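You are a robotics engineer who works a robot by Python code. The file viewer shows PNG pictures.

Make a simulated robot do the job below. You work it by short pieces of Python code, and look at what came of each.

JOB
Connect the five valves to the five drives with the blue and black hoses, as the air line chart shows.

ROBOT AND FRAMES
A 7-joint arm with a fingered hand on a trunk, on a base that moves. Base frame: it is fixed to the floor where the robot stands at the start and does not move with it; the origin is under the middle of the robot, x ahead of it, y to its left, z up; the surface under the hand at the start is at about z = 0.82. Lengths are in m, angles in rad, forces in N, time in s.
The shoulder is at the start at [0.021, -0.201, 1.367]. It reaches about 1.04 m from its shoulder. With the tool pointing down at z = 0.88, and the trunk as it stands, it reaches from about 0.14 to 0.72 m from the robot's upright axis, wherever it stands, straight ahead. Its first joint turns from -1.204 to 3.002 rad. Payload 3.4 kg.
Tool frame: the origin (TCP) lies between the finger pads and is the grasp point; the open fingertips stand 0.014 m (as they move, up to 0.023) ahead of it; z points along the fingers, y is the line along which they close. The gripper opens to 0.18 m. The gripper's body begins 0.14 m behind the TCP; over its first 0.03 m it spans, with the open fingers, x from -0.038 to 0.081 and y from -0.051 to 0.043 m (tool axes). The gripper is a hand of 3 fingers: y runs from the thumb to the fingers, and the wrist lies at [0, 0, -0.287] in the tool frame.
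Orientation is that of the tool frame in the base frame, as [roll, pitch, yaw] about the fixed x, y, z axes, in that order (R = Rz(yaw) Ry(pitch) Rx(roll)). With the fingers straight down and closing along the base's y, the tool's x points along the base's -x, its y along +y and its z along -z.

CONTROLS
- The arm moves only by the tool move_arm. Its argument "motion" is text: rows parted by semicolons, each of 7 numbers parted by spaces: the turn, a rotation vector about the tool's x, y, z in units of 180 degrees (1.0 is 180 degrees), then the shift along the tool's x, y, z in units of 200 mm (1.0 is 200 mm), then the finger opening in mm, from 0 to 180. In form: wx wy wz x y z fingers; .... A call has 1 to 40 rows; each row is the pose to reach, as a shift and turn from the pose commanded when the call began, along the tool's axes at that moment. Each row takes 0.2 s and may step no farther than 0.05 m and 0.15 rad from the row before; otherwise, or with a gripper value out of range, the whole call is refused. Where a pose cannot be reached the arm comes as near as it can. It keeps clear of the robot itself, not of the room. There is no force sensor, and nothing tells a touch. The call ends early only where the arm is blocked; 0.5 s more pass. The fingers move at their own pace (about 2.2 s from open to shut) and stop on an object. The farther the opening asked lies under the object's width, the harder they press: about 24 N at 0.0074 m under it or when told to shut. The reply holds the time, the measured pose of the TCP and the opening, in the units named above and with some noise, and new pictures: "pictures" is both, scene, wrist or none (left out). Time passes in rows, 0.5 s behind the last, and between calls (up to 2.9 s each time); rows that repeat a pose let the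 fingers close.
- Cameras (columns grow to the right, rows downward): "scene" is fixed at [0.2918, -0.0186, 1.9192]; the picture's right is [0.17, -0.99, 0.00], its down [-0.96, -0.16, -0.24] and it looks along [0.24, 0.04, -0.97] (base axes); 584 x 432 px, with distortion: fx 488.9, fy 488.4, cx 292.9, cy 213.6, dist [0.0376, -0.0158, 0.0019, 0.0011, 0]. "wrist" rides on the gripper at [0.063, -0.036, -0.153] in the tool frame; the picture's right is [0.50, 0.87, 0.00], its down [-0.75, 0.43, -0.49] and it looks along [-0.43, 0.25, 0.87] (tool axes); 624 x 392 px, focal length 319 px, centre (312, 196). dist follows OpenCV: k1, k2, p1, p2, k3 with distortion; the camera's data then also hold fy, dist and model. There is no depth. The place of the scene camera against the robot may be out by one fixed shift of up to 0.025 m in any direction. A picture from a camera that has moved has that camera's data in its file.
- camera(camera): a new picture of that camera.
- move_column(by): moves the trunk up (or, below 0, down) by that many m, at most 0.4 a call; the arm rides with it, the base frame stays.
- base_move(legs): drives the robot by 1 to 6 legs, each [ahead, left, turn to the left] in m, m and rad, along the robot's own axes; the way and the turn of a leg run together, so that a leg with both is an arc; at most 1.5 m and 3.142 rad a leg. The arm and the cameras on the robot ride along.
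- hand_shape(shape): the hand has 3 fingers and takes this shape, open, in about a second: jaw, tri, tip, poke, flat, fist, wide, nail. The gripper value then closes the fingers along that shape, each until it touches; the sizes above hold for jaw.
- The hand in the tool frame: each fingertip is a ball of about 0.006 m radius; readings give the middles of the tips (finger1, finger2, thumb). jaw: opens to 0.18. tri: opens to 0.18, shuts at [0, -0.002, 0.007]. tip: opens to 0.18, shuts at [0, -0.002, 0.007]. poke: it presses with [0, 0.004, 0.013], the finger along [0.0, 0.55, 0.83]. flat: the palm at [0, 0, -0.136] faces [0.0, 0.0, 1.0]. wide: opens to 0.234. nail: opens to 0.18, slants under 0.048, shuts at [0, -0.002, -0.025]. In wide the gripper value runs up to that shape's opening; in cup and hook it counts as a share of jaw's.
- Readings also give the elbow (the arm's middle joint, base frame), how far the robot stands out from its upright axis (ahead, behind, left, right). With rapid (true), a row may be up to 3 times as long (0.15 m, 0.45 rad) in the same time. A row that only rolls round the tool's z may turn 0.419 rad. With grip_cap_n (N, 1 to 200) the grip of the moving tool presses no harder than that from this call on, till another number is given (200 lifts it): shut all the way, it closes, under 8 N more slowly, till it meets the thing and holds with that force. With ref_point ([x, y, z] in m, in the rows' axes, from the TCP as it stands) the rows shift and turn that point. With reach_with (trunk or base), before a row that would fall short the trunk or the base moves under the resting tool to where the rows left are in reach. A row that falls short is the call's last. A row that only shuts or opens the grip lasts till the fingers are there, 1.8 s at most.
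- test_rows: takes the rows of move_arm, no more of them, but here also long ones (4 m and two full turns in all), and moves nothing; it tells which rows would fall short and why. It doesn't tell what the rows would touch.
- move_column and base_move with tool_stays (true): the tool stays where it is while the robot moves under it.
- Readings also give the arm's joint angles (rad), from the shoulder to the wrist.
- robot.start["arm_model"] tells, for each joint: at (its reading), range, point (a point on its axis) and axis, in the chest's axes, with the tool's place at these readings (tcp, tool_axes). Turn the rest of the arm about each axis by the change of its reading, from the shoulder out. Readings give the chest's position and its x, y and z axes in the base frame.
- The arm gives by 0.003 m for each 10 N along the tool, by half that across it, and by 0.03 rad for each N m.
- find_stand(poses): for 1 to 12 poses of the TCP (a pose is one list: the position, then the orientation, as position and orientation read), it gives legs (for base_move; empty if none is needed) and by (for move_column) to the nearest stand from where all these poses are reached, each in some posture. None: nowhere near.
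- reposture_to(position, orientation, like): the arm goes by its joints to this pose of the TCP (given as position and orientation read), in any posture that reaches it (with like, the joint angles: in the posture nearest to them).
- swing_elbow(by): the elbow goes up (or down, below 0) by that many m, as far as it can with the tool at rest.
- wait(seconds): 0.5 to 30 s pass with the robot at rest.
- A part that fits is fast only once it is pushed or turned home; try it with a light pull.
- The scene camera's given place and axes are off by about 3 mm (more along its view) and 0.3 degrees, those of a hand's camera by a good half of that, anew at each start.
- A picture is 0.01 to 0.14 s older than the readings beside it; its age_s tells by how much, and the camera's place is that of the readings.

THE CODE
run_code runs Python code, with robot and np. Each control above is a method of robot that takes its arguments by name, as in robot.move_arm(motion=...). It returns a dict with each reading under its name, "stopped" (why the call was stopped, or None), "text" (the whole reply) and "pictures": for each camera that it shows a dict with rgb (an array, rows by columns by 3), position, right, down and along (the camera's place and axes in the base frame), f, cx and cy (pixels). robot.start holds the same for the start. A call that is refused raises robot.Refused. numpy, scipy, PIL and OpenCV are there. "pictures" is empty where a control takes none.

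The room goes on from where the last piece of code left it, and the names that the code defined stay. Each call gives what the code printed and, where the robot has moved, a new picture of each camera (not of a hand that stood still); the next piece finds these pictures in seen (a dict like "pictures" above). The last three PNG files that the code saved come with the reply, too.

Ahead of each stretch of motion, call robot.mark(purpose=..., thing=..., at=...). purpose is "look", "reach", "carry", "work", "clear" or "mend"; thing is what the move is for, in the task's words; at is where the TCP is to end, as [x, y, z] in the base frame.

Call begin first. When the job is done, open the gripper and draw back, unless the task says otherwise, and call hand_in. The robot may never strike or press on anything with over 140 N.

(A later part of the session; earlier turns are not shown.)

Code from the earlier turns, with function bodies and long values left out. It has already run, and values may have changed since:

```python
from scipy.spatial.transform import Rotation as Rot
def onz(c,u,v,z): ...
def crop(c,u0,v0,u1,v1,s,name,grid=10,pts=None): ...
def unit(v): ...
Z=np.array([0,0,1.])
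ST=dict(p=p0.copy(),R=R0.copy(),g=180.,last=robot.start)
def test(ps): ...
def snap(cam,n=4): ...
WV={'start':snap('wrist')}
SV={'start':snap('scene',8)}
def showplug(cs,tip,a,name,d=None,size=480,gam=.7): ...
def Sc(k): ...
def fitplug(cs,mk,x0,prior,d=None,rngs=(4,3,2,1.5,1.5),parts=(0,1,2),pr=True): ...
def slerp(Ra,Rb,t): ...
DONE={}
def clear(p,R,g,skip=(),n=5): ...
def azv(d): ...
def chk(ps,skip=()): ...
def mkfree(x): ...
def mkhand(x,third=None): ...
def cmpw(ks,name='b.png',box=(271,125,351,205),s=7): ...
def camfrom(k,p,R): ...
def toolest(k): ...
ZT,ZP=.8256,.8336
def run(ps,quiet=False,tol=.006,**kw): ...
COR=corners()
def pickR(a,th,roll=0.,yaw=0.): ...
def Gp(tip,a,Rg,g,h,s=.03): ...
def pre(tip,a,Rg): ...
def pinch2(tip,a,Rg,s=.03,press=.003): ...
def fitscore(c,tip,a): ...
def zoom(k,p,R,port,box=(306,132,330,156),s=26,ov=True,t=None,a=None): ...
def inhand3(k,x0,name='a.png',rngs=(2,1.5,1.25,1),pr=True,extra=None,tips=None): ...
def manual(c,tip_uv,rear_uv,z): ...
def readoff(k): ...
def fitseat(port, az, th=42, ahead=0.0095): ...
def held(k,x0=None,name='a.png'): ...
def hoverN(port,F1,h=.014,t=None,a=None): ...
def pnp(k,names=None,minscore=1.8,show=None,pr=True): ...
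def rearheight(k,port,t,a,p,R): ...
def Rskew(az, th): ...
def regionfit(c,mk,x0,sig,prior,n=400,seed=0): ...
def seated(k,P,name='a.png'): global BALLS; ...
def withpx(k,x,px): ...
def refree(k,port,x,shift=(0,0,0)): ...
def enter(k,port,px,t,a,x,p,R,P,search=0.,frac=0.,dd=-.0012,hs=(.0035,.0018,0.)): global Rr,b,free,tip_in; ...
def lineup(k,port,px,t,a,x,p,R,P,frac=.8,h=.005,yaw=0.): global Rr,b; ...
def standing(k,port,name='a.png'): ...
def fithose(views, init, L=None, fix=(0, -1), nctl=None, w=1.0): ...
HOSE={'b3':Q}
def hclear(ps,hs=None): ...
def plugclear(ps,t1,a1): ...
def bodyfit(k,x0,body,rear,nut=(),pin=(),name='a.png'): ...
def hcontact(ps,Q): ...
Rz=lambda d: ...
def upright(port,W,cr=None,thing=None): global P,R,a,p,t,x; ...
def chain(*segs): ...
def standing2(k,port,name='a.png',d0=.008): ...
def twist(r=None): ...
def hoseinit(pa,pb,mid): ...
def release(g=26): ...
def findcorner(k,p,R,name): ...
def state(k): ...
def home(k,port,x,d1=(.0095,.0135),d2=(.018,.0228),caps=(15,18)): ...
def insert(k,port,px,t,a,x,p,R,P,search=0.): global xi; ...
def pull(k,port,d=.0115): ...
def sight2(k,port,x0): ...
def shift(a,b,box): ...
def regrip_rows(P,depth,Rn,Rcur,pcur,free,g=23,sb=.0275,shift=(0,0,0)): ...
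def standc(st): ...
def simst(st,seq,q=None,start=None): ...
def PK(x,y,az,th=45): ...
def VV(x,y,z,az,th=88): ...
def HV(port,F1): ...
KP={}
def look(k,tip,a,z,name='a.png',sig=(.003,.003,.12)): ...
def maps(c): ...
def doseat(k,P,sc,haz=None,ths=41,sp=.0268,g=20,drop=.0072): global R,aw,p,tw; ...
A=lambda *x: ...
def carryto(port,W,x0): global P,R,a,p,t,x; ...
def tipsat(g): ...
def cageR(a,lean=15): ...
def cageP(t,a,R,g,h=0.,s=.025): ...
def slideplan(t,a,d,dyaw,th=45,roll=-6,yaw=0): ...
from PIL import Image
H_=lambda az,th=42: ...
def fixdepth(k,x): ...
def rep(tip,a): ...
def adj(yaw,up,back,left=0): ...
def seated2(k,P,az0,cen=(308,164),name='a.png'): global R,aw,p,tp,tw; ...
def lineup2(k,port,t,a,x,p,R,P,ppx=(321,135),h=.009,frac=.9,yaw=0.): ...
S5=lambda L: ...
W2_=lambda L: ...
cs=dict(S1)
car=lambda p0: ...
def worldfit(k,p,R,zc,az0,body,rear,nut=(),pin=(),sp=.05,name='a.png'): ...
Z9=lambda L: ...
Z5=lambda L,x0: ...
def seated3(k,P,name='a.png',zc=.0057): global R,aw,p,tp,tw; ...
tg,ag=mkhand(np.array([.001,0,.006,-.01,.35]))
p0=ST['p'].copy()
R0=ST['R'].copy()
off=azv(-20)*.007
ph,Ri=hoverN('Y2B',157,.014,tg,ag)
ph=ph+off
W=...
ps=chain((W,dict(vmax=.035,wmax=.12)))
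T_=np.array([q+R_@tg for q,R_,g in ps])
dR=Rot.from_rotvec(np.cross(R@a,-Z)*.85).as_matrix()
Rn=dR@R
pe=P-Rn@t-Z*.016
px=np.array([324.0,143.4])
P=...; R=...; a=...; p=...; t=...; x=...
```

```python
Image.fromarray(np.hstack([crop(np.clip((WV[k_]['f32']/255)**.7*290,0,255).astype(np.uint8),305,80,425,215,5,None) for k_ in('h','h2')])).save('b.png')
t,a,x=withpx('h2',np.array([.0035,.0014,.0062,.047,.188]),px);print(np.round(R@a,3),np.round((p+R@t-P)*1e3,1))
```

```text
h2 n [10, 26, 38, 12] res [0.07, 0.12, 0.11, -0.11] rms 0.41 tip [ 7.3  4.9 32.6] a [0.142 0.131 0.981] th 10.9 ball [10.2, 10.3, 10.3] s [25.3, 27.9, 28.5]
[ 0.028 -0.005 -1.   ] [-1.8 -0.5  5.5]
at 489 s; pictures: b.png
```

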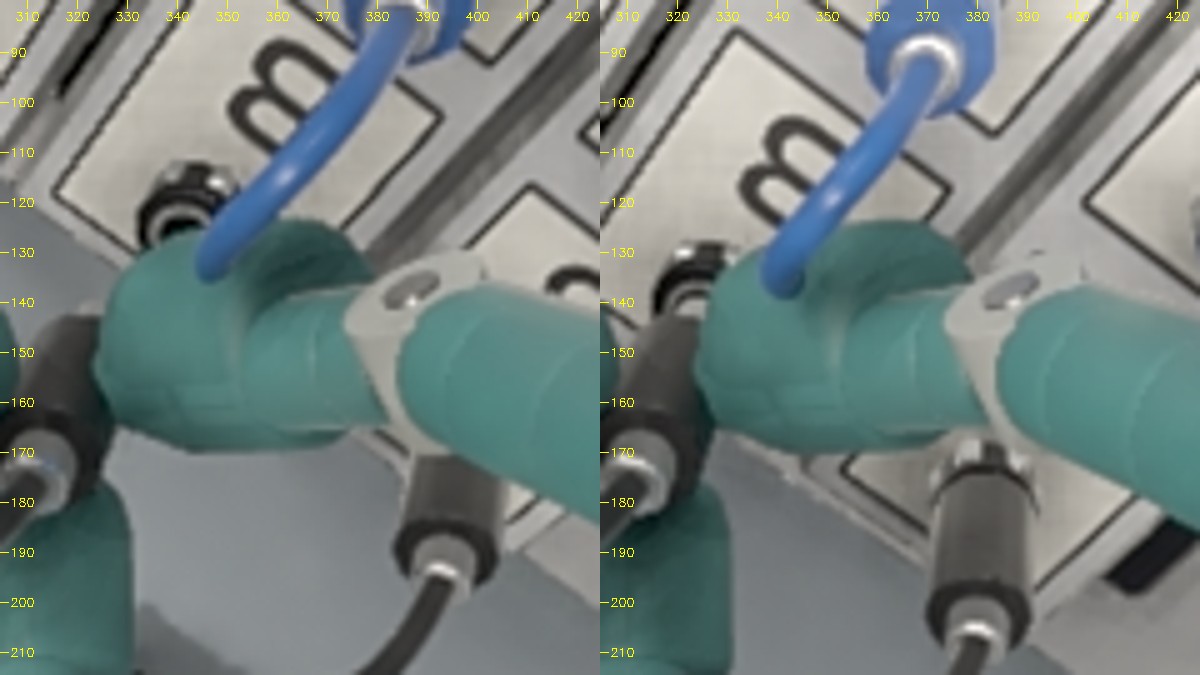

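```python
standing('h2','Y1B','c.png')
ok=insert('y2b','Y2B',px,t,a,x,p,R,P,search=.0005);print(ok)
```

```text
rings ['Y3B', 'Y4B'] res 0.1 vs cmd [-0.3 -1.2  1.8] [ 2.1 -3.1 -0.9]
h2 Y1B depth mm 12.8 tilt [-0.001  0.005] score 23.1
t 490.8 pos [0.643  0.0535 0.9072] err mm [0.1 1.1 2.9] rot [ 2.9 -3.9 -1.1] w 0.0113 q [ 1.65  0.24 -2.05  1.13 -1.53  1.18  2.49] 
tips [[12.0, 6.8, 6.1], [-6.7, 3.2, 6.4], [-0.4, -8.3, 6.4]] chest z 1.3168
iy2b n [1, 21, 36, 12] res [0.04, -0.1, 0.15, -0.06] rms 0.49 tip [ 4.1  5.8 30.7] a [0.038 0.16  0.986] th 6.5 ball [10.1, 9.9, 10.6] s [23.8, 24.8, 26.4]
score 28.3 tip px [322.7 149.4]
give mm [-0.   0.5  1.6] plug moved in hand [-3.2  0.9 -1.9] tip-port [ 3.1  2.2 -2.2]
iy2b rear disc px [313.5 172.3] depth of pin mm 4.4 miss 1.3
NOT SURE IT IS IN
False
at 491 s; pictures: scene, wrist, c.png, b.png
```

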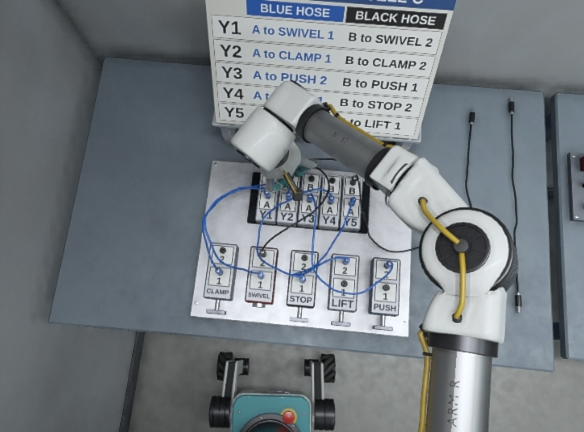

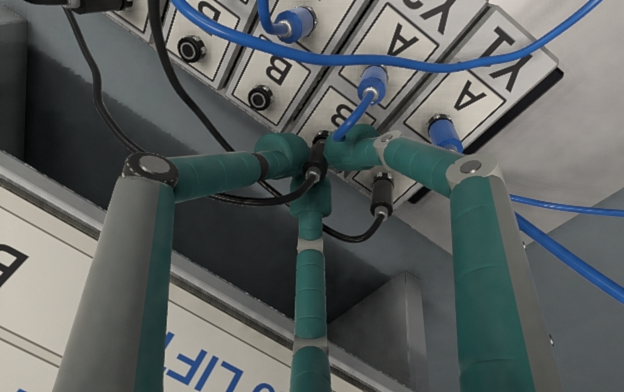

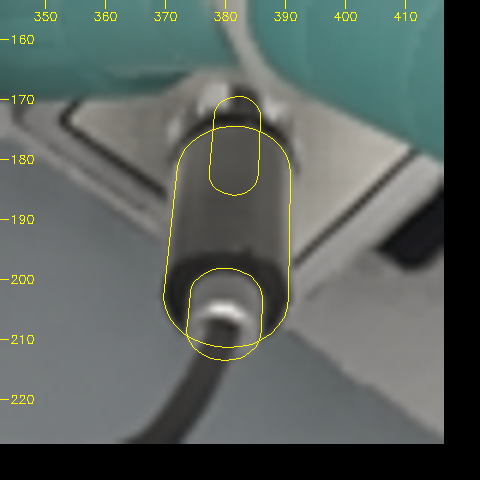

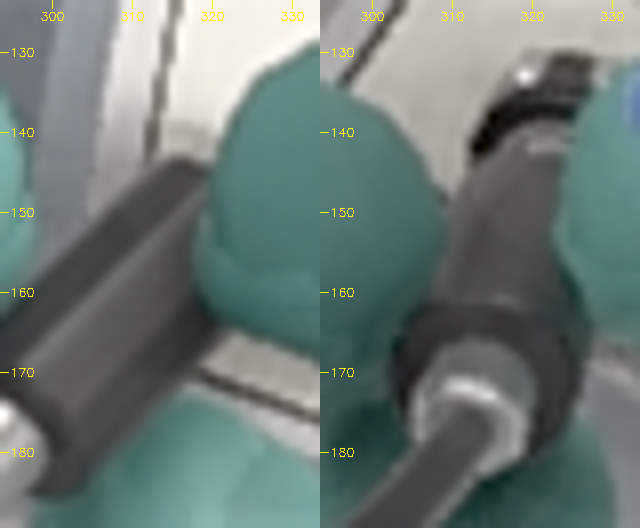

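```python
p3,R3,_=pnp('iy2b',minscore=1.5);t2,a2,x2,im=inhand3('iy2b',x,name=None,rngs=(1.25,1));print(np.round((p3+R3@t2-P)*1e3,1))
Image.fromarray(np.hstack([zoom('h2',p,R,'Y2B',box=(310,128,332,152),s=24),zoom('iy2b',p3,R3,'Y2B',box=(310,128,332,152),s=24)])).save('a.png')
```

```text
rings ['Y3B', 'Y4B'] res 0.0 vs cmd [-0.3 -0.6  3.4] [ 2.3 -3.2 -0.6]
iy2b n [7, 29, 35, 13] res [0.03, 0.1, 0.1, 0.02] rms 0.5 tip [ 7.4  4.3 33.2] a [0.147 0.102 0.984] th 10.3 ball [10.0, 10.1, 10.4] s [25.7, 28.5, 28.8]
[ 0.6  0.  -5. ]
at 491 s; pictures: a.png
```

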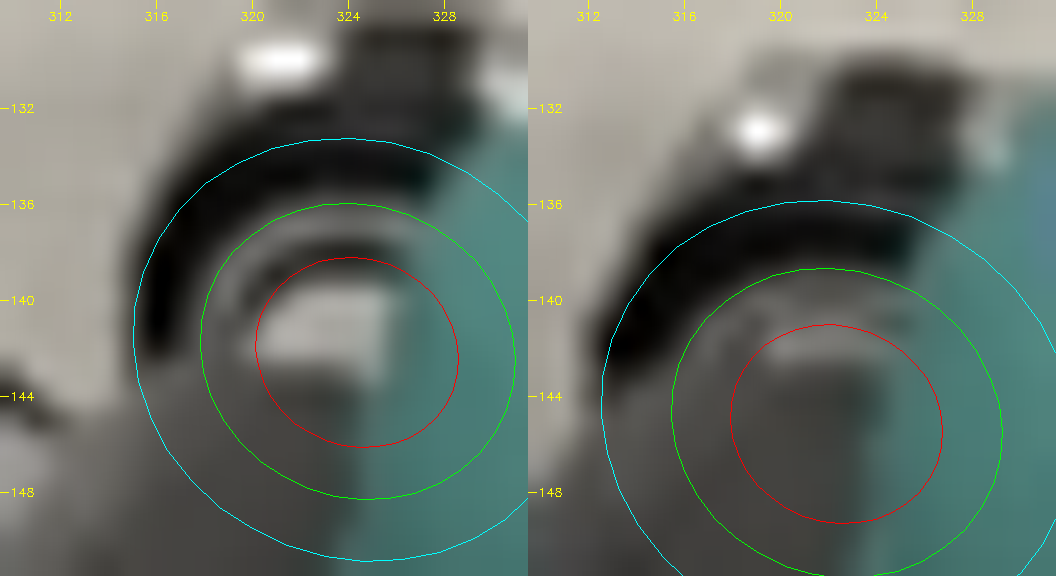

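```python
WV['iy2b']=WV.pop('iy2b');print(twist());ok=home('y2b','Y2B',x2);print(ok)
```

```text
[  1.  12. -13.]
j1y2b give [-0.1  0.6  5.1] twist [  1.  20. -17.]
jy2b give [0.4 0.4 8.2] twist [  1.  20. -17.]
jy2b n [7, 21, 36, 13] res [-0.02, -0.21, 0.01, -0.04] rms 0.56 tip [ 6.1  5.8 30.1] a [0.118 0.153 0.981] th 10.3 ball [9.4, 9.2, 9.4] s [22.9, 26.6, 26.5]
score 27.6 tip px [324.4 147.1]
tip-port [  1.6   1.9 -13.2]
jy2b rear disc px [313.1 174.3] depth of pin mm 13.1 miss 1.2
True
at 493 s; pictures: scene, wrist, a.png
```

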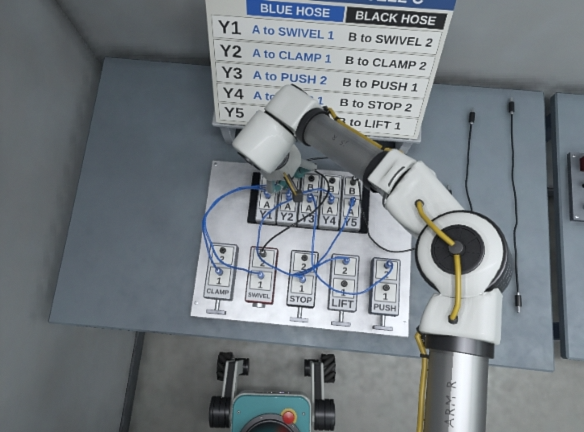

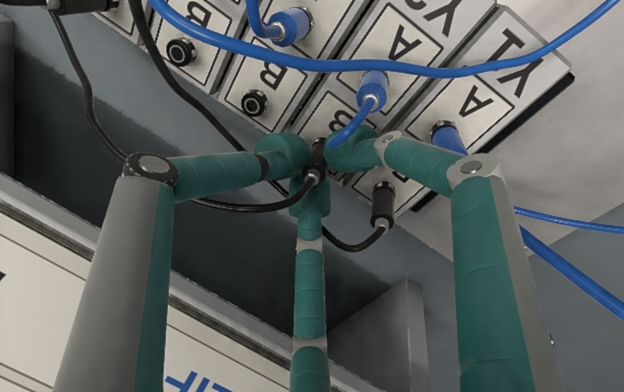

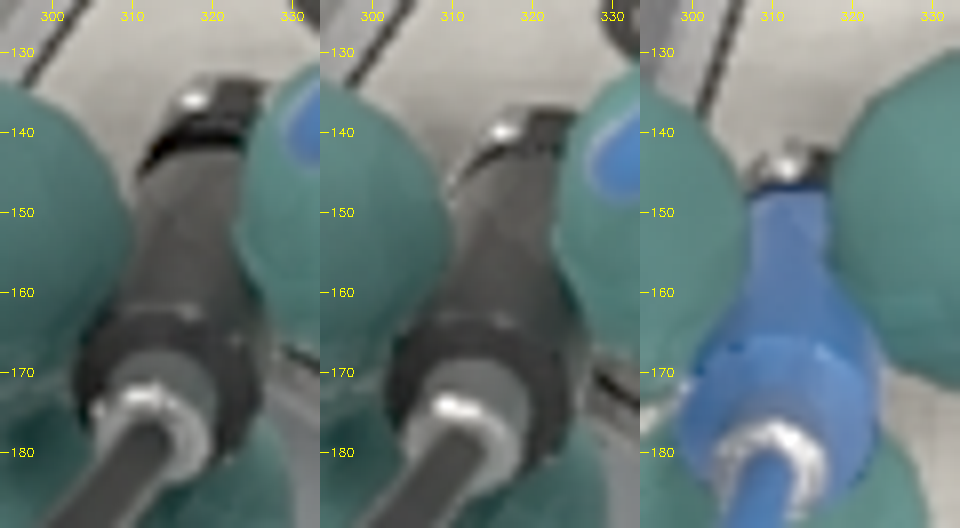

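```python
pull('ky2b','Y2B',.0105)
p3,R3,_=pnp('ky2b',minscore=1.5);t2,a2,x2,im=inhand3('ky2b',x,name=None,rngs=(2,1.25,1));rearheight('ky2b','Y2B',t2,a2,p3,R3)
```

```text
ky2b give [ 0.5  0.3 -1.7] twist [  6.  18. -12.]
rings ['Y3B', 'Y4B'] res 0.2 vs cmd [ 0.3 -0.9  0.1] [ 1.6 -2.2 -1.2]
ky2b n [11, 30, 34, 14] res [-0.02, 0.05, 0.06, 0.2] rms 0.62 tip [ 8.9  3.7 33.6] a [0.192 0.077 0.978] th 11.8 ball [9.8, 10.0, 9.7] s [25.7, 29.9, 30.3]
ky2b rear disc px [314.3 171.6] depth of pin mm 13.4 miss 1.1
at 494 s; pictures: scene, wrist, b.png
```

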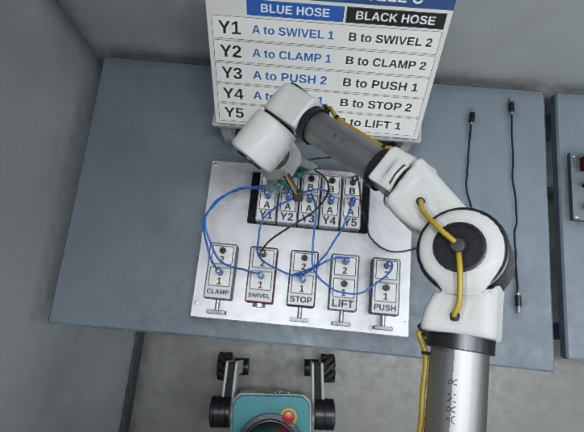

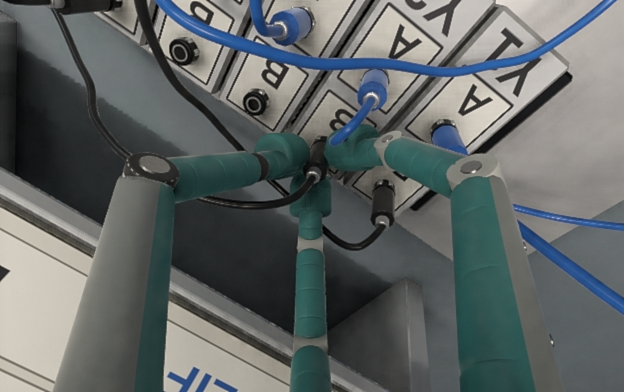

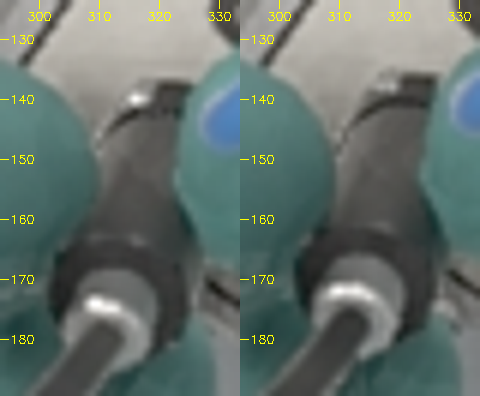

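```python
DONE['Y2B']='black'
p0=ST['p'].copy();R0=ST['R'].copy()
Rv=lambda az,th:pickR(azv(az),th)
W1=[(p0+Z*.05+[-.003,0,0],R0,24),(p0+Z*.10+[-.01,-.005,0],Rz(6)@R0,24),(p0+Z*.145+[-.025,-.03,0],Rv(185,88),24)]
W2=[(np.array([.60,-.08,1.06]),Rv(235,78),26),(np.array([.63,-.19,1.02]),Rv(285,60),26),(np.array([.675,-.26,.935]),Rv(310,48),26)]
ps=chain(release(24),(W1,dict(vmax=.035,wmax=.12)));ps2=chain(ps,(W2,dict(vmax=.045,wmax=.14)));s_=test(ps2);c_=chk(ps2[3:],skip=('plugY2B',));print(len(ps),len(ps2),s_[:40],c_,chk(ps2[len(ps):]),hclear(ps2[len(ps):]))
if s_.startswith('every') and c_[0]>2:
    robot.mark(purpose='clear',thing='black plug in Y2 B',at=ps[-1][0].tolist())
    r=run(ps,grip_cap_n=12);WV['m6']=snap('wrist',3);SV['m6']=robot.camera(camera='scene')['pictures']['scene']
    Image.fromarray(WV['m6']['rgb']).resize((1248,784),Image.LANCZOS).save('w.png')
```

```text
11 29 every row is in reach
fingertips at the  (17.0, 'plugY2A', 'F1.0.5', 0) (32.4, 'chart', 'T.1.0', 16) [('b3', np.float64(84.5), 0, 'F1.0.0', [0.599, -0.012, 0.949]), ('b2', np.float64(85.8), 0, 'F2.0.0', [0.61, 0.049, 0.946]), ('b1', np.float64(112.8), 0, 'F2.0.0', [0.576, 0.118, 0.968]), ('b4', np.float64(110.0), 1, 'F1.0.0', [0.55, -0.022, 0.934]), ('b5', np.float64(92.6), 9, 'F2.0.0', [0.587, -0.086, 0.938]), ('k2', np.float64(81.4), 2, 'F1.0.0', [0.585, -0.033, 0.956])]
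t 496.2 pos [0.6184 0.0222 1.0449] err mm [ 0.5 -0.2  1.1] rot [ 7.4  0.1 -0.7] w 0.0236 q [ 1.78  0.41 -1.9   1.16 -1.28  1.44  1.79] 
tips [[15.9, 8.4, 6.5], [-16.3, 9.5, 6.1], [0.2, -19.1, 7.2]] chest z 1.3178
at 496 s; pictures: scene, wrist, w.png
```

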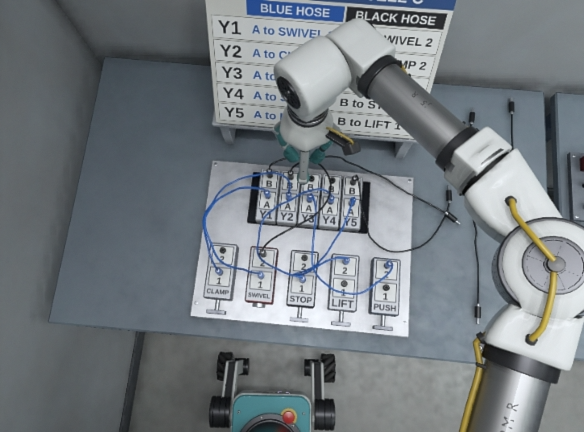

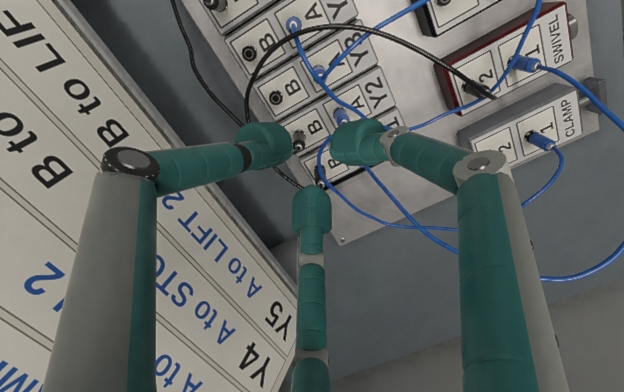

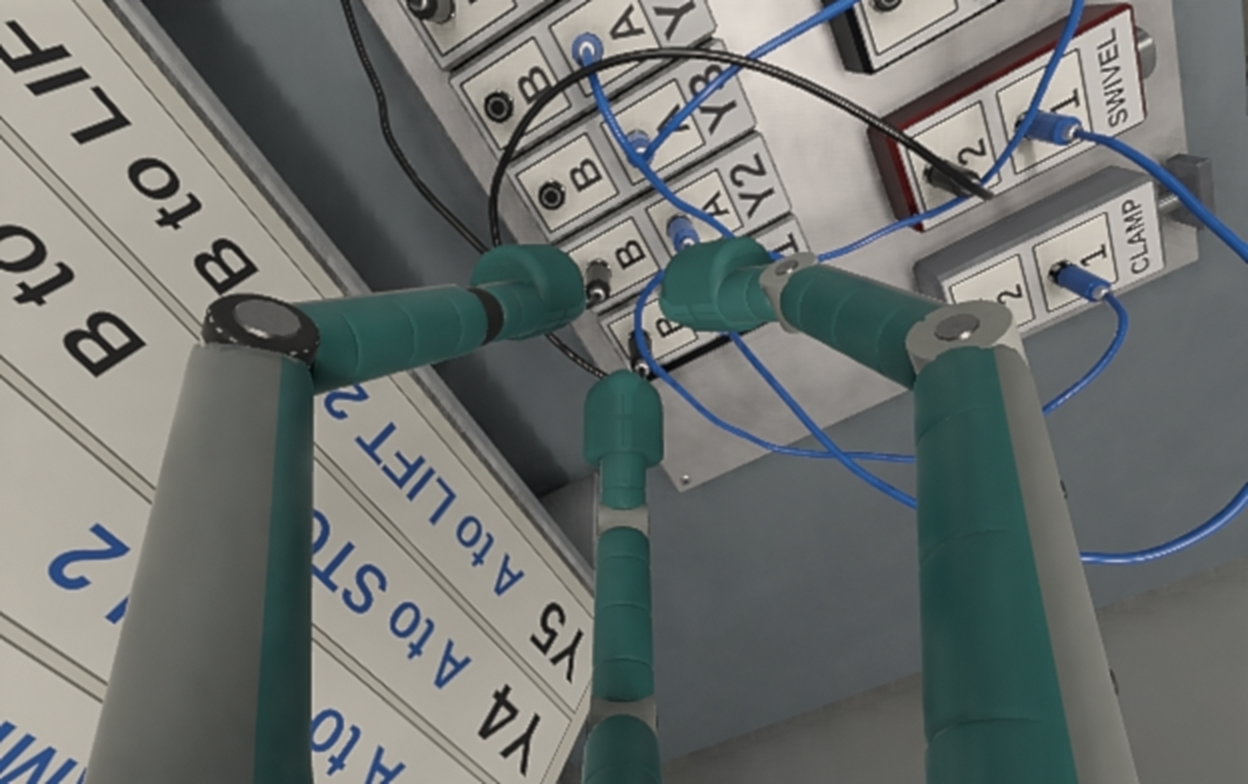

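```python
SV['m6']=snap('scene',6);crop(SV['m6'],400,170,490,260,10,'s.png');crop(SV['m6'],190,130,490,330,4,'b.png')
```

```text
at 496 s; pictures: s.png, b.png
```

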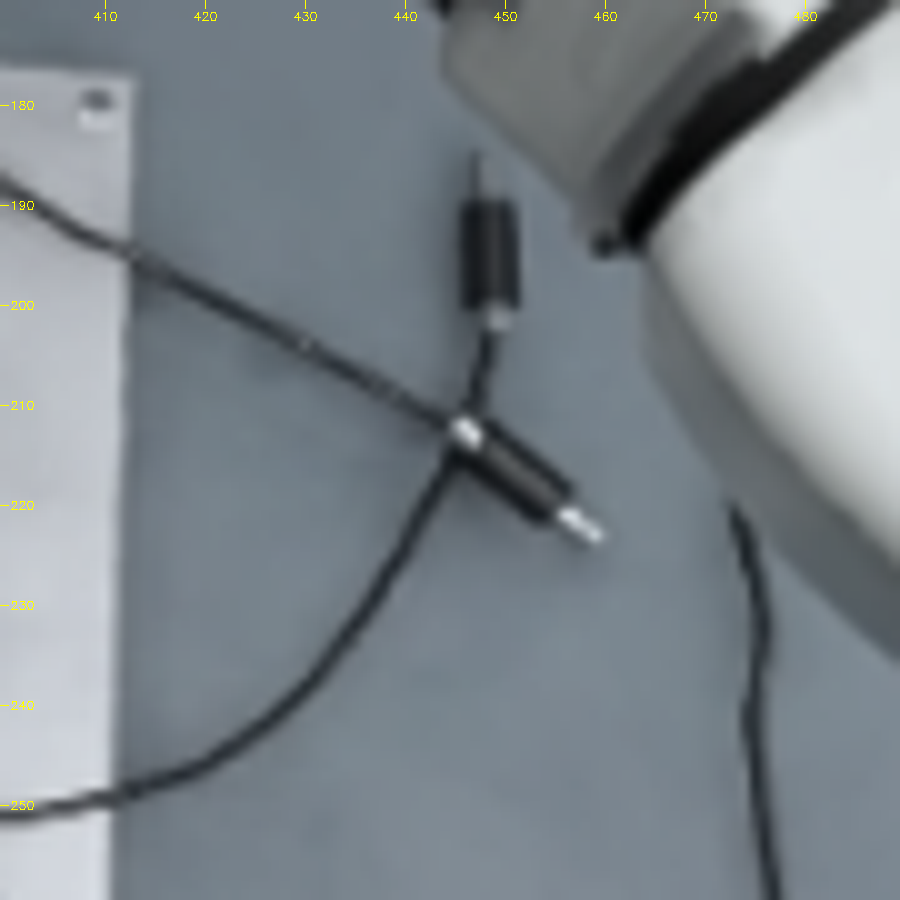

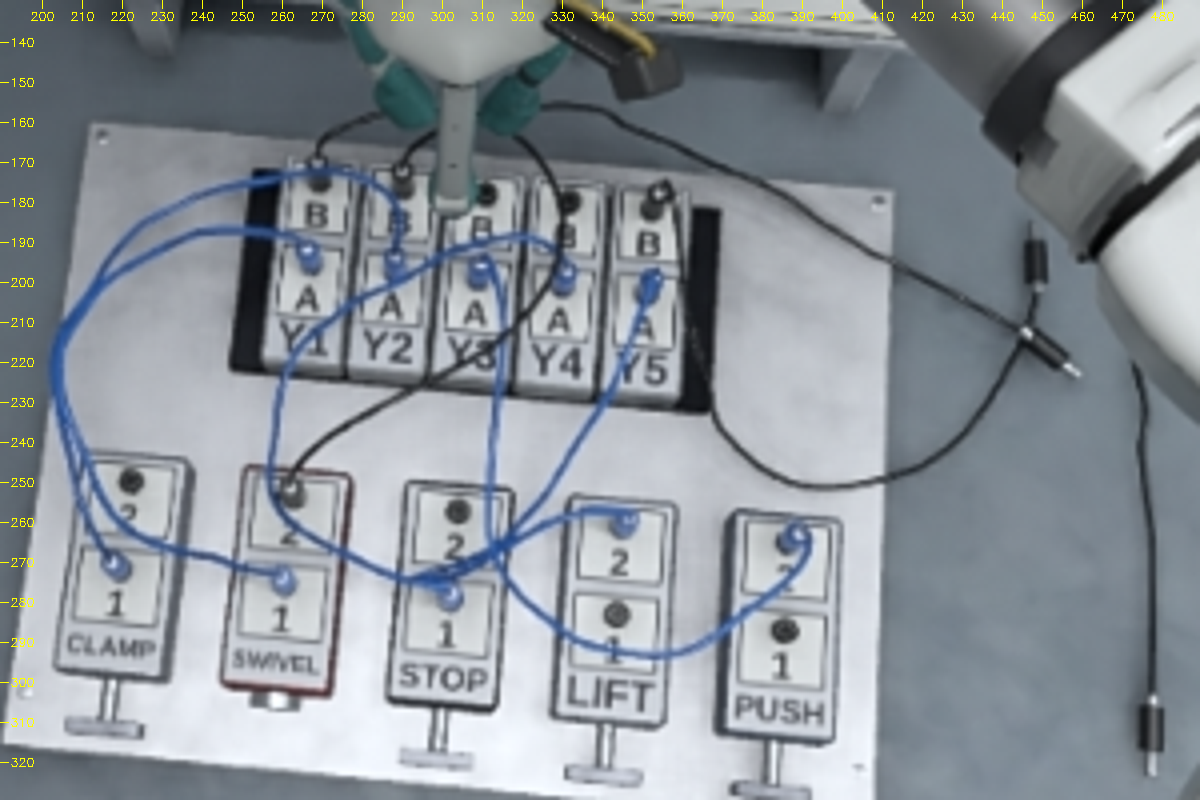

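```python
t,a=manual(Sc('m6'),(460,223.4),(444.8,211.2),ZT);print(t,np.degrees(np.arctan2(a[1],a[0])));KP['k4f']=(t,a)
tk,ak=manual(Sc('m6'),(447.2,184.3),(449.5,202.5),ZT);print(tk,np.degrees(np.arctan2(ak[1],ak[0])),KP['k1'])
for th in(45,50,55):
  for roll in(0,-5):
    for yaw in(-3,5,12):
        Rg=pickR(a,th,roll,yaw);pn=[(pre(t,a,Rg),Rg,26)]+[(p_,Rg,g) for p_,_,g in pinch2(t,a,Rg,s=.028)]
        print(th,roll,yaw,chk(pn,skip=('table',)),plugclear(pn,tk,ak)[::2])
```

```text
[ 0.6088 -0.3401  0.8256] -122.5529299009533
[ 0.6959 -0.3044  0.8256] 11.679604763418528 (array([ 0.6947, -0.3071,  0.8246]), array([0.9948, 0.1018, 0.    ]))
45 0 -3 (-42.6, 'chart', 'body', 4) (np.float64(-3.7), 'T.0.8')
45 0 5 (-23.0, 'chart', 'body', 4) (np.float64(-4.7), 'T.0.7')
45 0 12 (-4.4, 'chart', 'body', 4) (np.float64(-4.1), 'T.0.7')
45 -5 -3 (-30.8, 'chart', 'body', 4) (np.float64(-0.6), 'T.0.8')
45 -5 5 (-10.0, 'chart', 'body', 4) (np.float64(-1.2), 'T.0.7')
45 -5 12 (9.5, 'chart', 'body', 4) (np.float64(-0.4), 'T.0.5')
50 0 -3 (-23.2, 'chart', 'body', 4) (np.float64(-1.6), 'T.0.7')
50 0 5 (-5.5, 'chart', 'body', 4) (np.float64(-3.0), 'T.0.7')
50 0 12 (11.3, 'chart', 'body', 4) (np.float64(-2.8), 'T.0.5')
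50 -5 -3 (-10.6, 'chart', 'body', 4) (np.float64(1.4), 'T.0.7')
50 -5 5 (8.5, 'chart', 'body', 4) (np.float64(0.5), 'T.0.7')
50 -5 12 (22.6, 'chart', 'T.2.8', 0) (np.float64(0.8), 'T.0.5')
55 0 -3 (-4.0, 'chart', 'body', 4) (np.float64(0.2), 'T.0.7')
55 0 5 (11.7, 'chart', 'body', 4) (np.float64(-1.3), 'T.0.7')
55 0 12 (20.4, 'chart', 'body', 4) (np.float64(-1.5), 'T.0.5')
55 -5 -3 (9.5, 'chart', 'body', 4) (np.float64(3.2), 'T.0.7')
55 -5 5 (20.8, 'chart', 'body', 4) (np.float64(2.0), 'T.0.5')
55 -5 12 (28.9, 'plate', 'F2.1.7', 4) (np.float64(1.9), 'T.0.3')
at 496 s; pictures: none, as the robot has not moved
```

```python
Rg=pickR(a,54,-5,3);pp=pre(t,a,Rg)+Z*.004
W2=[(np.array([.60,-.07,1.05]),Rv(205,80),26),(np.array([.595,-.19,1.0]),Rv(230,66),26),(pp+[-.012,.008,.04],slerp(Rg,Rv(235,62),.4),26),(pp,Rg,26)]
ps=chain((W2,dict(vmax=.045,wmax=.13)));s_=test(ps);c_=chk(ps);print(len(ps),s_[:40],c_,hclear(ps))
if s_.startswith('every') and c_[0]>5:
    robot.mark(purpose='reach',thing='free plug of the black hose from Y2 B',at=pp.tolist())
    run(ps);WV['k4f']=snap('wrist');t,a=look('k4f',t,a,ZT+.0005);Image.fromarray(WV['k4f']['rgb']).resize((1248,784),Image.LANCZOS).save('w.png')
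```

```text
13 every row is in reach
fingertips at the  (21.2, 'chart', 'body', 12) [('b3', np.float64(82.6), 1, 'F2.0.0', [0.6, -0.016, 0.95]), ('b2', np.float64(87.0), 0, 'F2.0.0', [0.61, 0.049, 0.946]), ('b1', np.float64(117.4), 0, 'F2.0.0', [0.577, 0.115, 0.964]), ('b4', np.float64(107.0), 1, 'F1.0.0', [0.546, -0.022, 0.936]), ('b5', np.float64(74.7), 5, 'F2.0.0', [0.587, -0.086, 0.938]), ('k2', np.float64(77.4), 3, 'F2.0.0', [0.594, -0.035, 0.956])]
t 499.3 pos [ 0.6274 -0.3091  0.8577] err mm [-0.3 -0.1  0.5] rot [ 4.   3.8 -5.4] w 0.024 q [ 1.48  0.45 -2.14  0.73 -1.6   1.56  0.48] 
tips [[16.7, 9.5, 7.1], [-16.3, 9.5, 6.1], [0.2, -19.1, 7.2]] chest z 1.3232
region score 35.0 [-3.5  0.7] 11.4
edges [[15, 66, 21]] rms 0.48
plug [ 0.6098 -0.3415  0.8261] -111.6 edge step mm [0.1 0.1]
at 499 s; pictures: scene, wrist, a.png, w.png
```

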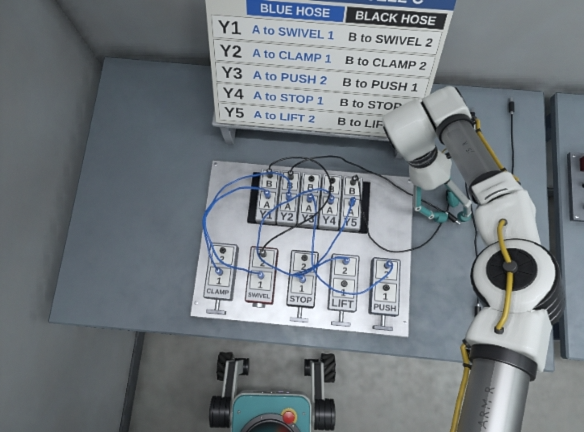

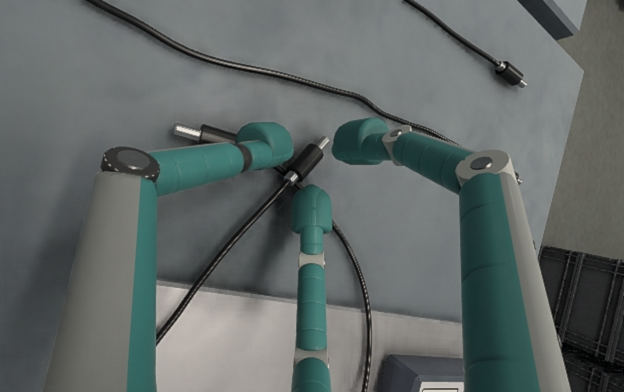

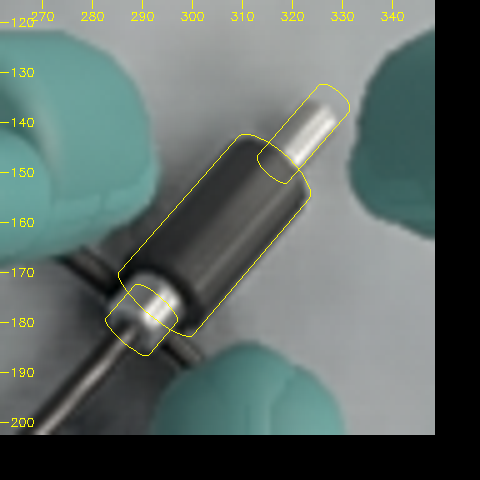

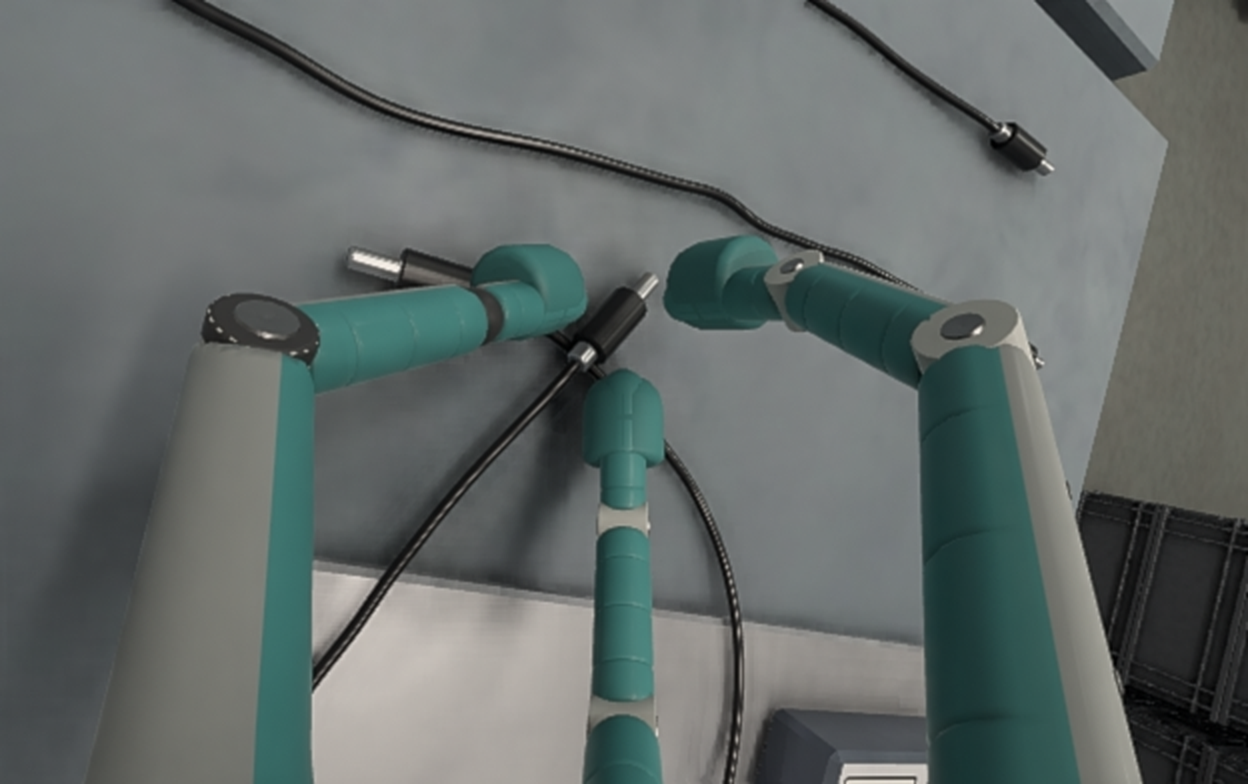

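```python
k='k4f';o=readoff(k)*[0,0,.7];c=camfrom(k,WV[k]['cmd'][0]+o,toolest(k)[1])
def mkp(x):
    sp=np.sin(-x[3]);cp=np.cos(x[3]);zc=.82+max(.0056*cp+.0115*sp,.0024*cp+.025*sp) if x[3]<0 else .8256
    return mkfree(np.r_[x[:3],zc,x[3]])
res=[]
for pit in(-.1,-.2,-.3):
    x0=np.r_[(t+o-a*.025)[:2],np.arctan2(a[1],a[0])-.08,pit];x,s=regionfit(c,mkp,x0,(.0015,.0015,.08,.06),lambda x:np.zeros(1),n=200);x,E=fitplug([c],mkp,x,lambda y:(y-x)/[.003,.003,.2,.2],rngs=(2,1.5,1.5));res.append((fitscore(c,*mkp(x)),x));print(round(res[-1][0]),np.round(mkp(x)[0],4),np.degrees(x[2:]).round(1))
x=max(res,key=lambda e:e[0])[1];tf,af=mkp(x);showplug([c],tf,af,'a.png',size=560);tf=tf-o
print('axis z at s=29,40',(tf-af*.029)[2],(tf-af*.04)[2])
q1=onz(c,173.5,129,ZT)-o;q2=onz(c,232,140,ZT)-o;print('k1',q1,np.degrees(np.arctan2(*(q1-q2)[1::-1])))
```

```text
edges [[20, 65, 28]] rms 0.36
86 [ 0.609  -0.3396  0.8223] [-116.6  -13.3]
edges [[19, 65, 28]] rms 0.37
86 [ 0.609  -0.3396  0.8223] [-116.5  -13.3]
edges [[20, 65, 28]] rms 0.35
85 [ 0.609  -0.3396  0.8223] [-116.5  -13.4]
axis z at s=29,40 0.8287394995752493 0.8312702739517509
k1 [ 0.6951 -0.3049  0.8253] 14.141999006126884
at 499 s; pictures: a.png
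```

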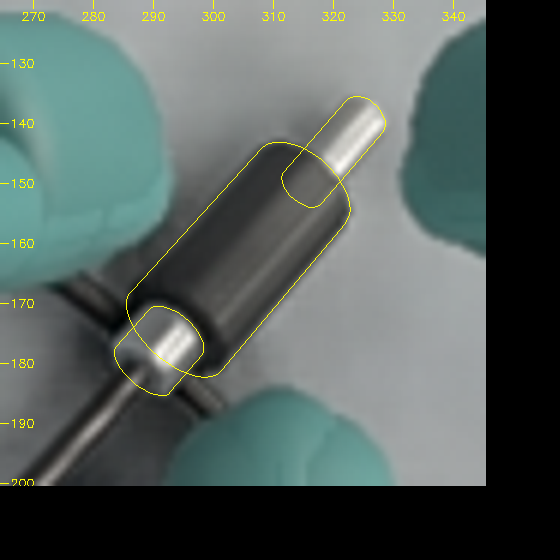

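```python
KP['k1']=(q1,unit(q1-q2));print(COR.keys())
for az in(75,90,105,120,135,150,165,180,200,220,240):
    pS,RS=fitseat('CLAMP2',az,41);print('CLAMP2',az,clear(pS-Z*.005,RS,20,n=2,skip=('CLAMP','fCLAMP2')),[(h[0],float(h[1]),h[3]) for h in hclear([(pS-Z*.005,RS,20)]) if h[1]<5])
for az in(135,150,165,195,210,225,240):
    pS,RS=fitseat('PUSH1',az,41);print('PUSH1',az,clear(pS-Z*.005,RS,20,n=2,skip=('PUSH','fPUSH1')),[(h[0],float(h[1]),h[3]) for h in hclear([(pS-Z*.005,RS,20)]) if h[1]<5])
tg,ag=mkhand(np.array([-.0005,0,.006,-.02,.3]))
for F1 in(185,200,215,230,245,260):
    ph,Ri=hoverN('CLAMP2',F1,.012,tg,ag);pe=ph-Z*.026
    print(F1,clear(pe,Ri,10,skip=('fCLAMP2','CLAMP'),n=1),[(h[0],float(h[1]),h[3]) for h in hclear([(pe,Ri,10)]) if h[1]<8])
```

```text
dict_keys(['CLAMPNR', 'CLAMPFR', 'CLAMPFL', 'CLAMPNL', 'SWIVELNR', 'SWIVELFR', 'SWIVELFL', 'SWIVELNL', 'STOPNR', 'STOPFR', 'STOPFL', 'STOPNL', 'LIFTNR', 'LIFTFR', 'LIFTFL', 'LIFTNL', 'PUSHNR', 'PUSHFR', 'PUSHFL', 'PUSHNL', 'valvesNR', 'valvesFR', 'valvesFL', 'valvesNL', 'plateNR', 'plateFR', 'plateFL', 'plateNL'])
CLAMP2 75 [(6.2, 'plugSWIVEL2', 'F2.2.0'), (7.0, 'fCLAMP1', 'T.0.5')] [('b3', 4.0, 'F2.1.3'), ('k2', -2.8, 'F2.2.2')]
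CLAMP2 90 [(-4.1, 'plugSWIVEL1', 'T.2.0'), (15.8, 'fCLAMP1', 'T.0.3')] [('b1', -2.6, 'T.2.2'), ('k2', -9.6, 'F2.2.5')]
CLAMP2 105 [(-0.1, 'plugSWIVEL1', 'T.2.0'), (13.3, 'SWIVEL', 'T.1.0')] [('b1', 3.0, 'T.2.0'), ('k2', -0.6, 'body')]
CLAMP2 120 [(-4.2, 'plugSWIVEL2', 'T.1.8'), (10.6, 'SWIVEL', 'T.1.0')] [('k2', 0.0, 'body')]
CLAMP2 135 [(-2.7, 'plugSWIVEL2', 'T.1.7'), (10.0, 'SWIVEL', 'T.1.0')] [('b3', 3.3, 'T.1.3'), ('b1', 0.7, 'F2.2.7'), ('k2', -0.6, 'T.1.8')]
CLAMP2 150 [(10.4, 'SWIVEL', 'T.1.0'), (16.8, 'plugSWIVEL2', 'T.1.5')] [('b3', 4.3, 'T.1.3'), ('b1', -16.0, 'body')]
CLAMP2 165 [(15.2, 'SWIVEL', 'T.1.0'), (16.0, 'chart', 'body')] [('b2', -6.2, 'F2.1.5'), ('b1', -22.3, 'body')]
CLAMP2 180 [(6.0, 'chart', 'body'), (21.4, 'valves', 'T.1.5')] [('b2', 3.3, 'F2.1.5'), ('b1', -3.0, 'body')]
CLAMP2 200 [(15.0, 'chart', 'body'), (30.6, 'plugCLAMP1', 'F1.0.0')] []
CLAMP2 220 [(31.5, 'plugCLAMP1', 'F1.0.0'), (34.7, 'fCLAMP1', 'F1.0.0')] []
CLAMP2 240 [(30.6, 'fCLAMP1', 'F2.0.0'), (31.9, 'plugCLAMP1', 'F2.0.0')] [('b2', -5.9, 'T.1.5')]
PUSH1 135 [(-7.2, 'plugPUSH2', 'F2.0.8'), (-1.3, 'fPUSH2', 'F2.0.7')] []
PUSH1 150 [(-4.7, 'plugPUSH2', 'F2.0.7'), (-1.1, 'fPUSH2', 'F2.0.7')] [('b4', 4.6, 'F1.1.5')]
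PUSH1 165 [(6.3, 'fPUSH2', 'F2.0.7'), (6.3, 'plugPUSH2', 'F2.0.7')] [('b4', 1.4, 'F1.1.5')]
PUSH1 195 [(11.7, 'fPUSH2', 'T.0.7'), (12.1, 'plugPUSH2', 'T.0.7')] [('b4', -4.4, 'F1.1.5')]
PUSH1 210 [(-7.1, 'plugLIFT2', 'F2.2.0'), (1.2, 'plugPUSH2', 'T.0.7')] [('b4', -6.5, 'F1.1.5'), ('b5', -5.4, 'F2.2.0')]
PUSH1 225 [(-10.5, 'plugPUSH2', 'T.0.8'), (-1.3, 'fPUSH2', 'T.0.7')] [('b4', -6.6, 'F1.1.5'), ('b5', -1.8, 'F2.2.3')]
PUSH1 240 [(-3.1, 'plugPUSH2', 'T.0.7'), (-0.6, 'fPUSH2', 'T.0.7')] [('b4', -6.4, 'F1.1.5'), ('b5', 0.2, 'F2.2.7')]
185 [(-10.3, 'plugCLAMP1', 'F1.1.0')] [('b2', -6.1, 'F1.1.0'), ('b1', -7.8, 'body')]
200 [(0.5, 'plugCLAMP1', 'F1.1.0')] [('b2', 4.3, 'F1.1.0'), ('b1', -9.2, 'body')]
215 [(10.7, 'plugCLAMP1', 'F1.0.8')] [('b1', -8.0, 'body')]
230 [(20.2, 'plugCLAMP1', 'F1.0.7')] [('b1', -9.1, 'F1.2.3')]
245 [(20.4, 'plugCLAMP1', 'F2.0.8')] [('b2', 5.7, 'F2.1.2'), ('b1', 1.2, 'F2.2.7')]
260 [(12.9, 'plugCLAMP1', 'F2.1.0')] [('b2', 0.3, 'F2.1.2'), ('b1', -6.8, 'F2.2.7')]
at 499 s; pictures: none, as the robot has not moved
```

```python
S4=lambda L:np.array([(190+X/4-.5,130+Y/4-.5) for X,Y in L])
pm,Rm,_=pnp('m6',minscore=1.5);cm=camfrom('m6',pm,Rm)
def refit(k,views,n=8):
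    Q=HOSE[k];s=np.r_[0,np.cumsum(np.linalg.norm(np.diff(Q,axis=0),axis=1))];init=[[np.interp(u,s,Q[:,j]) for j in range(3)] for u in np.linspace(0,s[-1],n)];HOSE[k]=fithose(views,init,L=.42);print(k,np.round(HOSE[k][::20],3).tolist())
refit('b2',[(cs,S4([(398,240),(398,205),(380,185),(330,172),(260,178),(180,200),(125,240),(90,295),(62,345),(60,400),(70,460),(85,520),(105,555)])),(cm,W2_([(650,290),(640,330),(655,375),(700,420),(770,448),(850,455),(910,458),(1045,410),(1100,370),(1122,320),(1108,293)]))])
refit('b1',[(cs,S4([(300,245),(270,232),(210,232),(150,255),(100,285),(62,335),(58,390),(75,440),(100,500),(140,540),(200,555),(250,570),(280,578)])),(cm,W2_([(735,335),(780,395),(830,450),(880,485),(915,503),(1085,557),(1150,552),(1210,525),(1245,490),(1245,258),(1180,195),(1120,150),(1080,132)]))])
for az in(200,210,220,230):
    pS,RS=fitseat('CLAMP2',az,41)
    for nm,d in(('down',Z),('axis',-RS[:,2])):
        L_=[(pS+d*h,RS,11) for h in np.arange(.16,-.006,-.01)];print(az,nm,[(h[0],float(h[1]),h[2],h[3]) for h in hclear(L_) if h[1]<8],chk(L_,skip=('CLAMP','fCLAMP2')))
```

```text
rings ['Y4B'] res 0.1 vs cmd [-0.2 -1.3  1.4] [ 6.7  0.1 -0.1]
len 0.406 cost 15.8
b2 [[0.409, 0.165, 0.899], [0.423, 0.175, 0.927], [0.453, 0.19, 0.934], [0.488, 0.203, 0.927], [0.521, 0.208, 0.915], [0.55, 0.203, 0.904], [0.581, 0.191, 0.897], [0.606, 0.17, 0.896], [0.622, 0.142, 0.901], [0.63, 0.11, 0.913], [0.63, 0.078, 0.926], [0.618, 0.055, 0.928]]
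len 0.418 cost 10.7
b1 [[0.415, 0.077, 0.899], [0.413, 0.086, 0.933], [0.409, 0.106, 0.963], [0.41, 0.13, 0.99], [0.423, 0.153, 1.012], [0.447, 0.171, 1.028], [0.476, 0.182, 1.033], [0.506, 0.182, 1.026], [0.535, 0.168, 1.009], [0.559, 0.148, 0.988], [0.574, 0.129, 0.965], [0.584, 0.11, 0.938]]
200 down [('b2', -6.8, 11, 'F2.0.5'), ('b1', -8.8, 11, 'F1.2.2')] (17.5, 'chart', 'body', 16)
200 axis [('b2', -6.4, 10, 'F2.0.3'), ('b1', 6.8, 10, 'F1.2.0')] (-1.9, 'chart', 'body', 0)
210 down [('b2', -5.6, 11, 'F2.0.5'), ('b1', -8.8, 10, 'F1.2.0')] (33.6, 'plugCLAMP1', 'F1.0.0', 15)
210 axis [('b2', -6.6, 9, 'F2.0.0')] (33.6, 'plugCLAMP1', 'F1.0.0', 16)
220 down [('b2', -4.2, 11, 'F2.0.3'), ('b1', -7.7, 10, 'F1.2.0')] (33.9, 'plugCLAMP1', 'F1.0.0', 15)
220 axis [('b2', 0.2, 10, 'F1.0.0')] (33.9, 'plugCLAMP1', 'F1.0.0', 16)
230 down [('b2', -3.6, 11, 'F2.0.3'), ('b1', -7.5, 8, 'F1.1.5')] (34.2, 'plugCLAMP1', 'F1.0.0', 15)
230 axis [('b2', -6.5, 10, 'F1.0.0')] (34.2, 'plugCLAMP1', 'F1.0.0', 16)
at 499 s; pictures: none, as the robot has not moved
```

```python
ah=unit(af*[1,1,0]);lf=np.cross(Z,ah)
for q in[(272,165),(283,173),(296,184),(303,189.5)]:
    w=onz(c,*q,.8255)-o-tf;print(q,'back',round(-w@ah*1e3,1),'left',round(w@lf*1e3,1))
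tk,ak=KP['k1'];ak=azv(12)
for th in(54,57):
  for roll in(0,-3):
    for yaw in(-3,2):
        Rg=pickR(ah,th,roll,yaw);tt=np.r_[tf[:2],ZT-o[2]];pn=[(p_,Rg,g) for p_,_,g in pinch2(tt,ah,Rg,s=.0305,press=.0012)]
        print(th,roll,yaw,chk(pn,skip=('table',)),plugclear(pn,tk,ak)[::2])
print(o)
```

```text
(272, 165) back 40.7 left 12.3
(283, 173) back 38.6 left 3.9
(296, 184) back 36.5 left -7.1
(303, 189.5) back 35.2 left -13.1
54 0 -3 (5.8, 'chart', 'body', 3) (np.float64(-1.4), 'T.0.5')
54 0 2 (13.9, 'chart', 'body', 3) (np.float64(-0.9), 'T.0.5')
54 -3 -3 (13.0, 'chart', 'body', 3) (np.float64(0.7), 'T.0.5')
54 -3 2 (20.1, 'chart', 'body', 3) (np.float64(1.0), 'T.0.3')
57 0 -3 (15.3, 'chart', 'body', 3) (np.float64(-0.7), 'T.0.5')
57 0 2 (20.4, 'chart', 'body', 3) (np.float64(-0.3), 'T.0.5')
57 -3 -3 (20.1, 'chart', 'body', 3) (np.float64(1.5), 'T.0.5')
57 -3 2 (26.3, 'chart', 'body', 3) (np.float64(1.4), 'T.0.3')
[-0.      0.      0.0003]
at 499 s; pictures: none, as the robot has not moved
```

```python
Rg=pickR(ah,56,-2,2);G_=lambda g,h,s:Gp(tt,ah,Rg,g,h,s)
pn=[(G_(25,.009,.028),slerp(ST['R'],Rg,.7),25),(G_(23,.002,.0265),Rg,23),(G_(22,-.0006,.027),Rg,22),(G_(20,-.001,.0302),Rg,20),(G_(15,-.001,.0305),Rg,11),(G_(15,-.001,.0305),Rg,11)]
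print(test(pn)[:30],chk(pn,skip=('table',)))
robot.mark(purpose='reach',thing='free plug of the black hose from Y2 B',at=pn[-1][0].tolist())
r=run(pn,grip_cap_n=4);WV['gk4f']=snap('wrist',3);tg,ag,xg,im=held('gk4f',np.array([-.002,-.001,.007,0,.65]));cmpw(['gk4f','gk4','s3'],s=5)
```

```text
every row is in reach
fingerti (22.0, 'chart', 'body', 4)
t 500.8 pos [ 0.6217 -0.3147  0.8358] err mm [ 0.1 -1.   1.5] rot [3.3 0.  3.1] w 0.0167 q [ 1.46  0.49 -2.14  0.78 -1.61  1.49  0.4 ] 
tips [[9.1, 5.0, 5.9], [-9.5, 8.5, 6.2], [-0.4, -10.7, 5.7]] chest z 1.3232
gk4f n [0, 43, 25, 14] res [-0.04, 0.14, 0.08] rms 0.56 tip [11.   7.7 25.7] a [0.58  0.342 0.74 ] th 42.3 ball [11.2, 11.1, 10.1] s [16.7, 26.0, 27.7]
score 26.3 tip px [331.6 144.5]
at 501 s; pictures: scene, wrist, a.png, b.png
```

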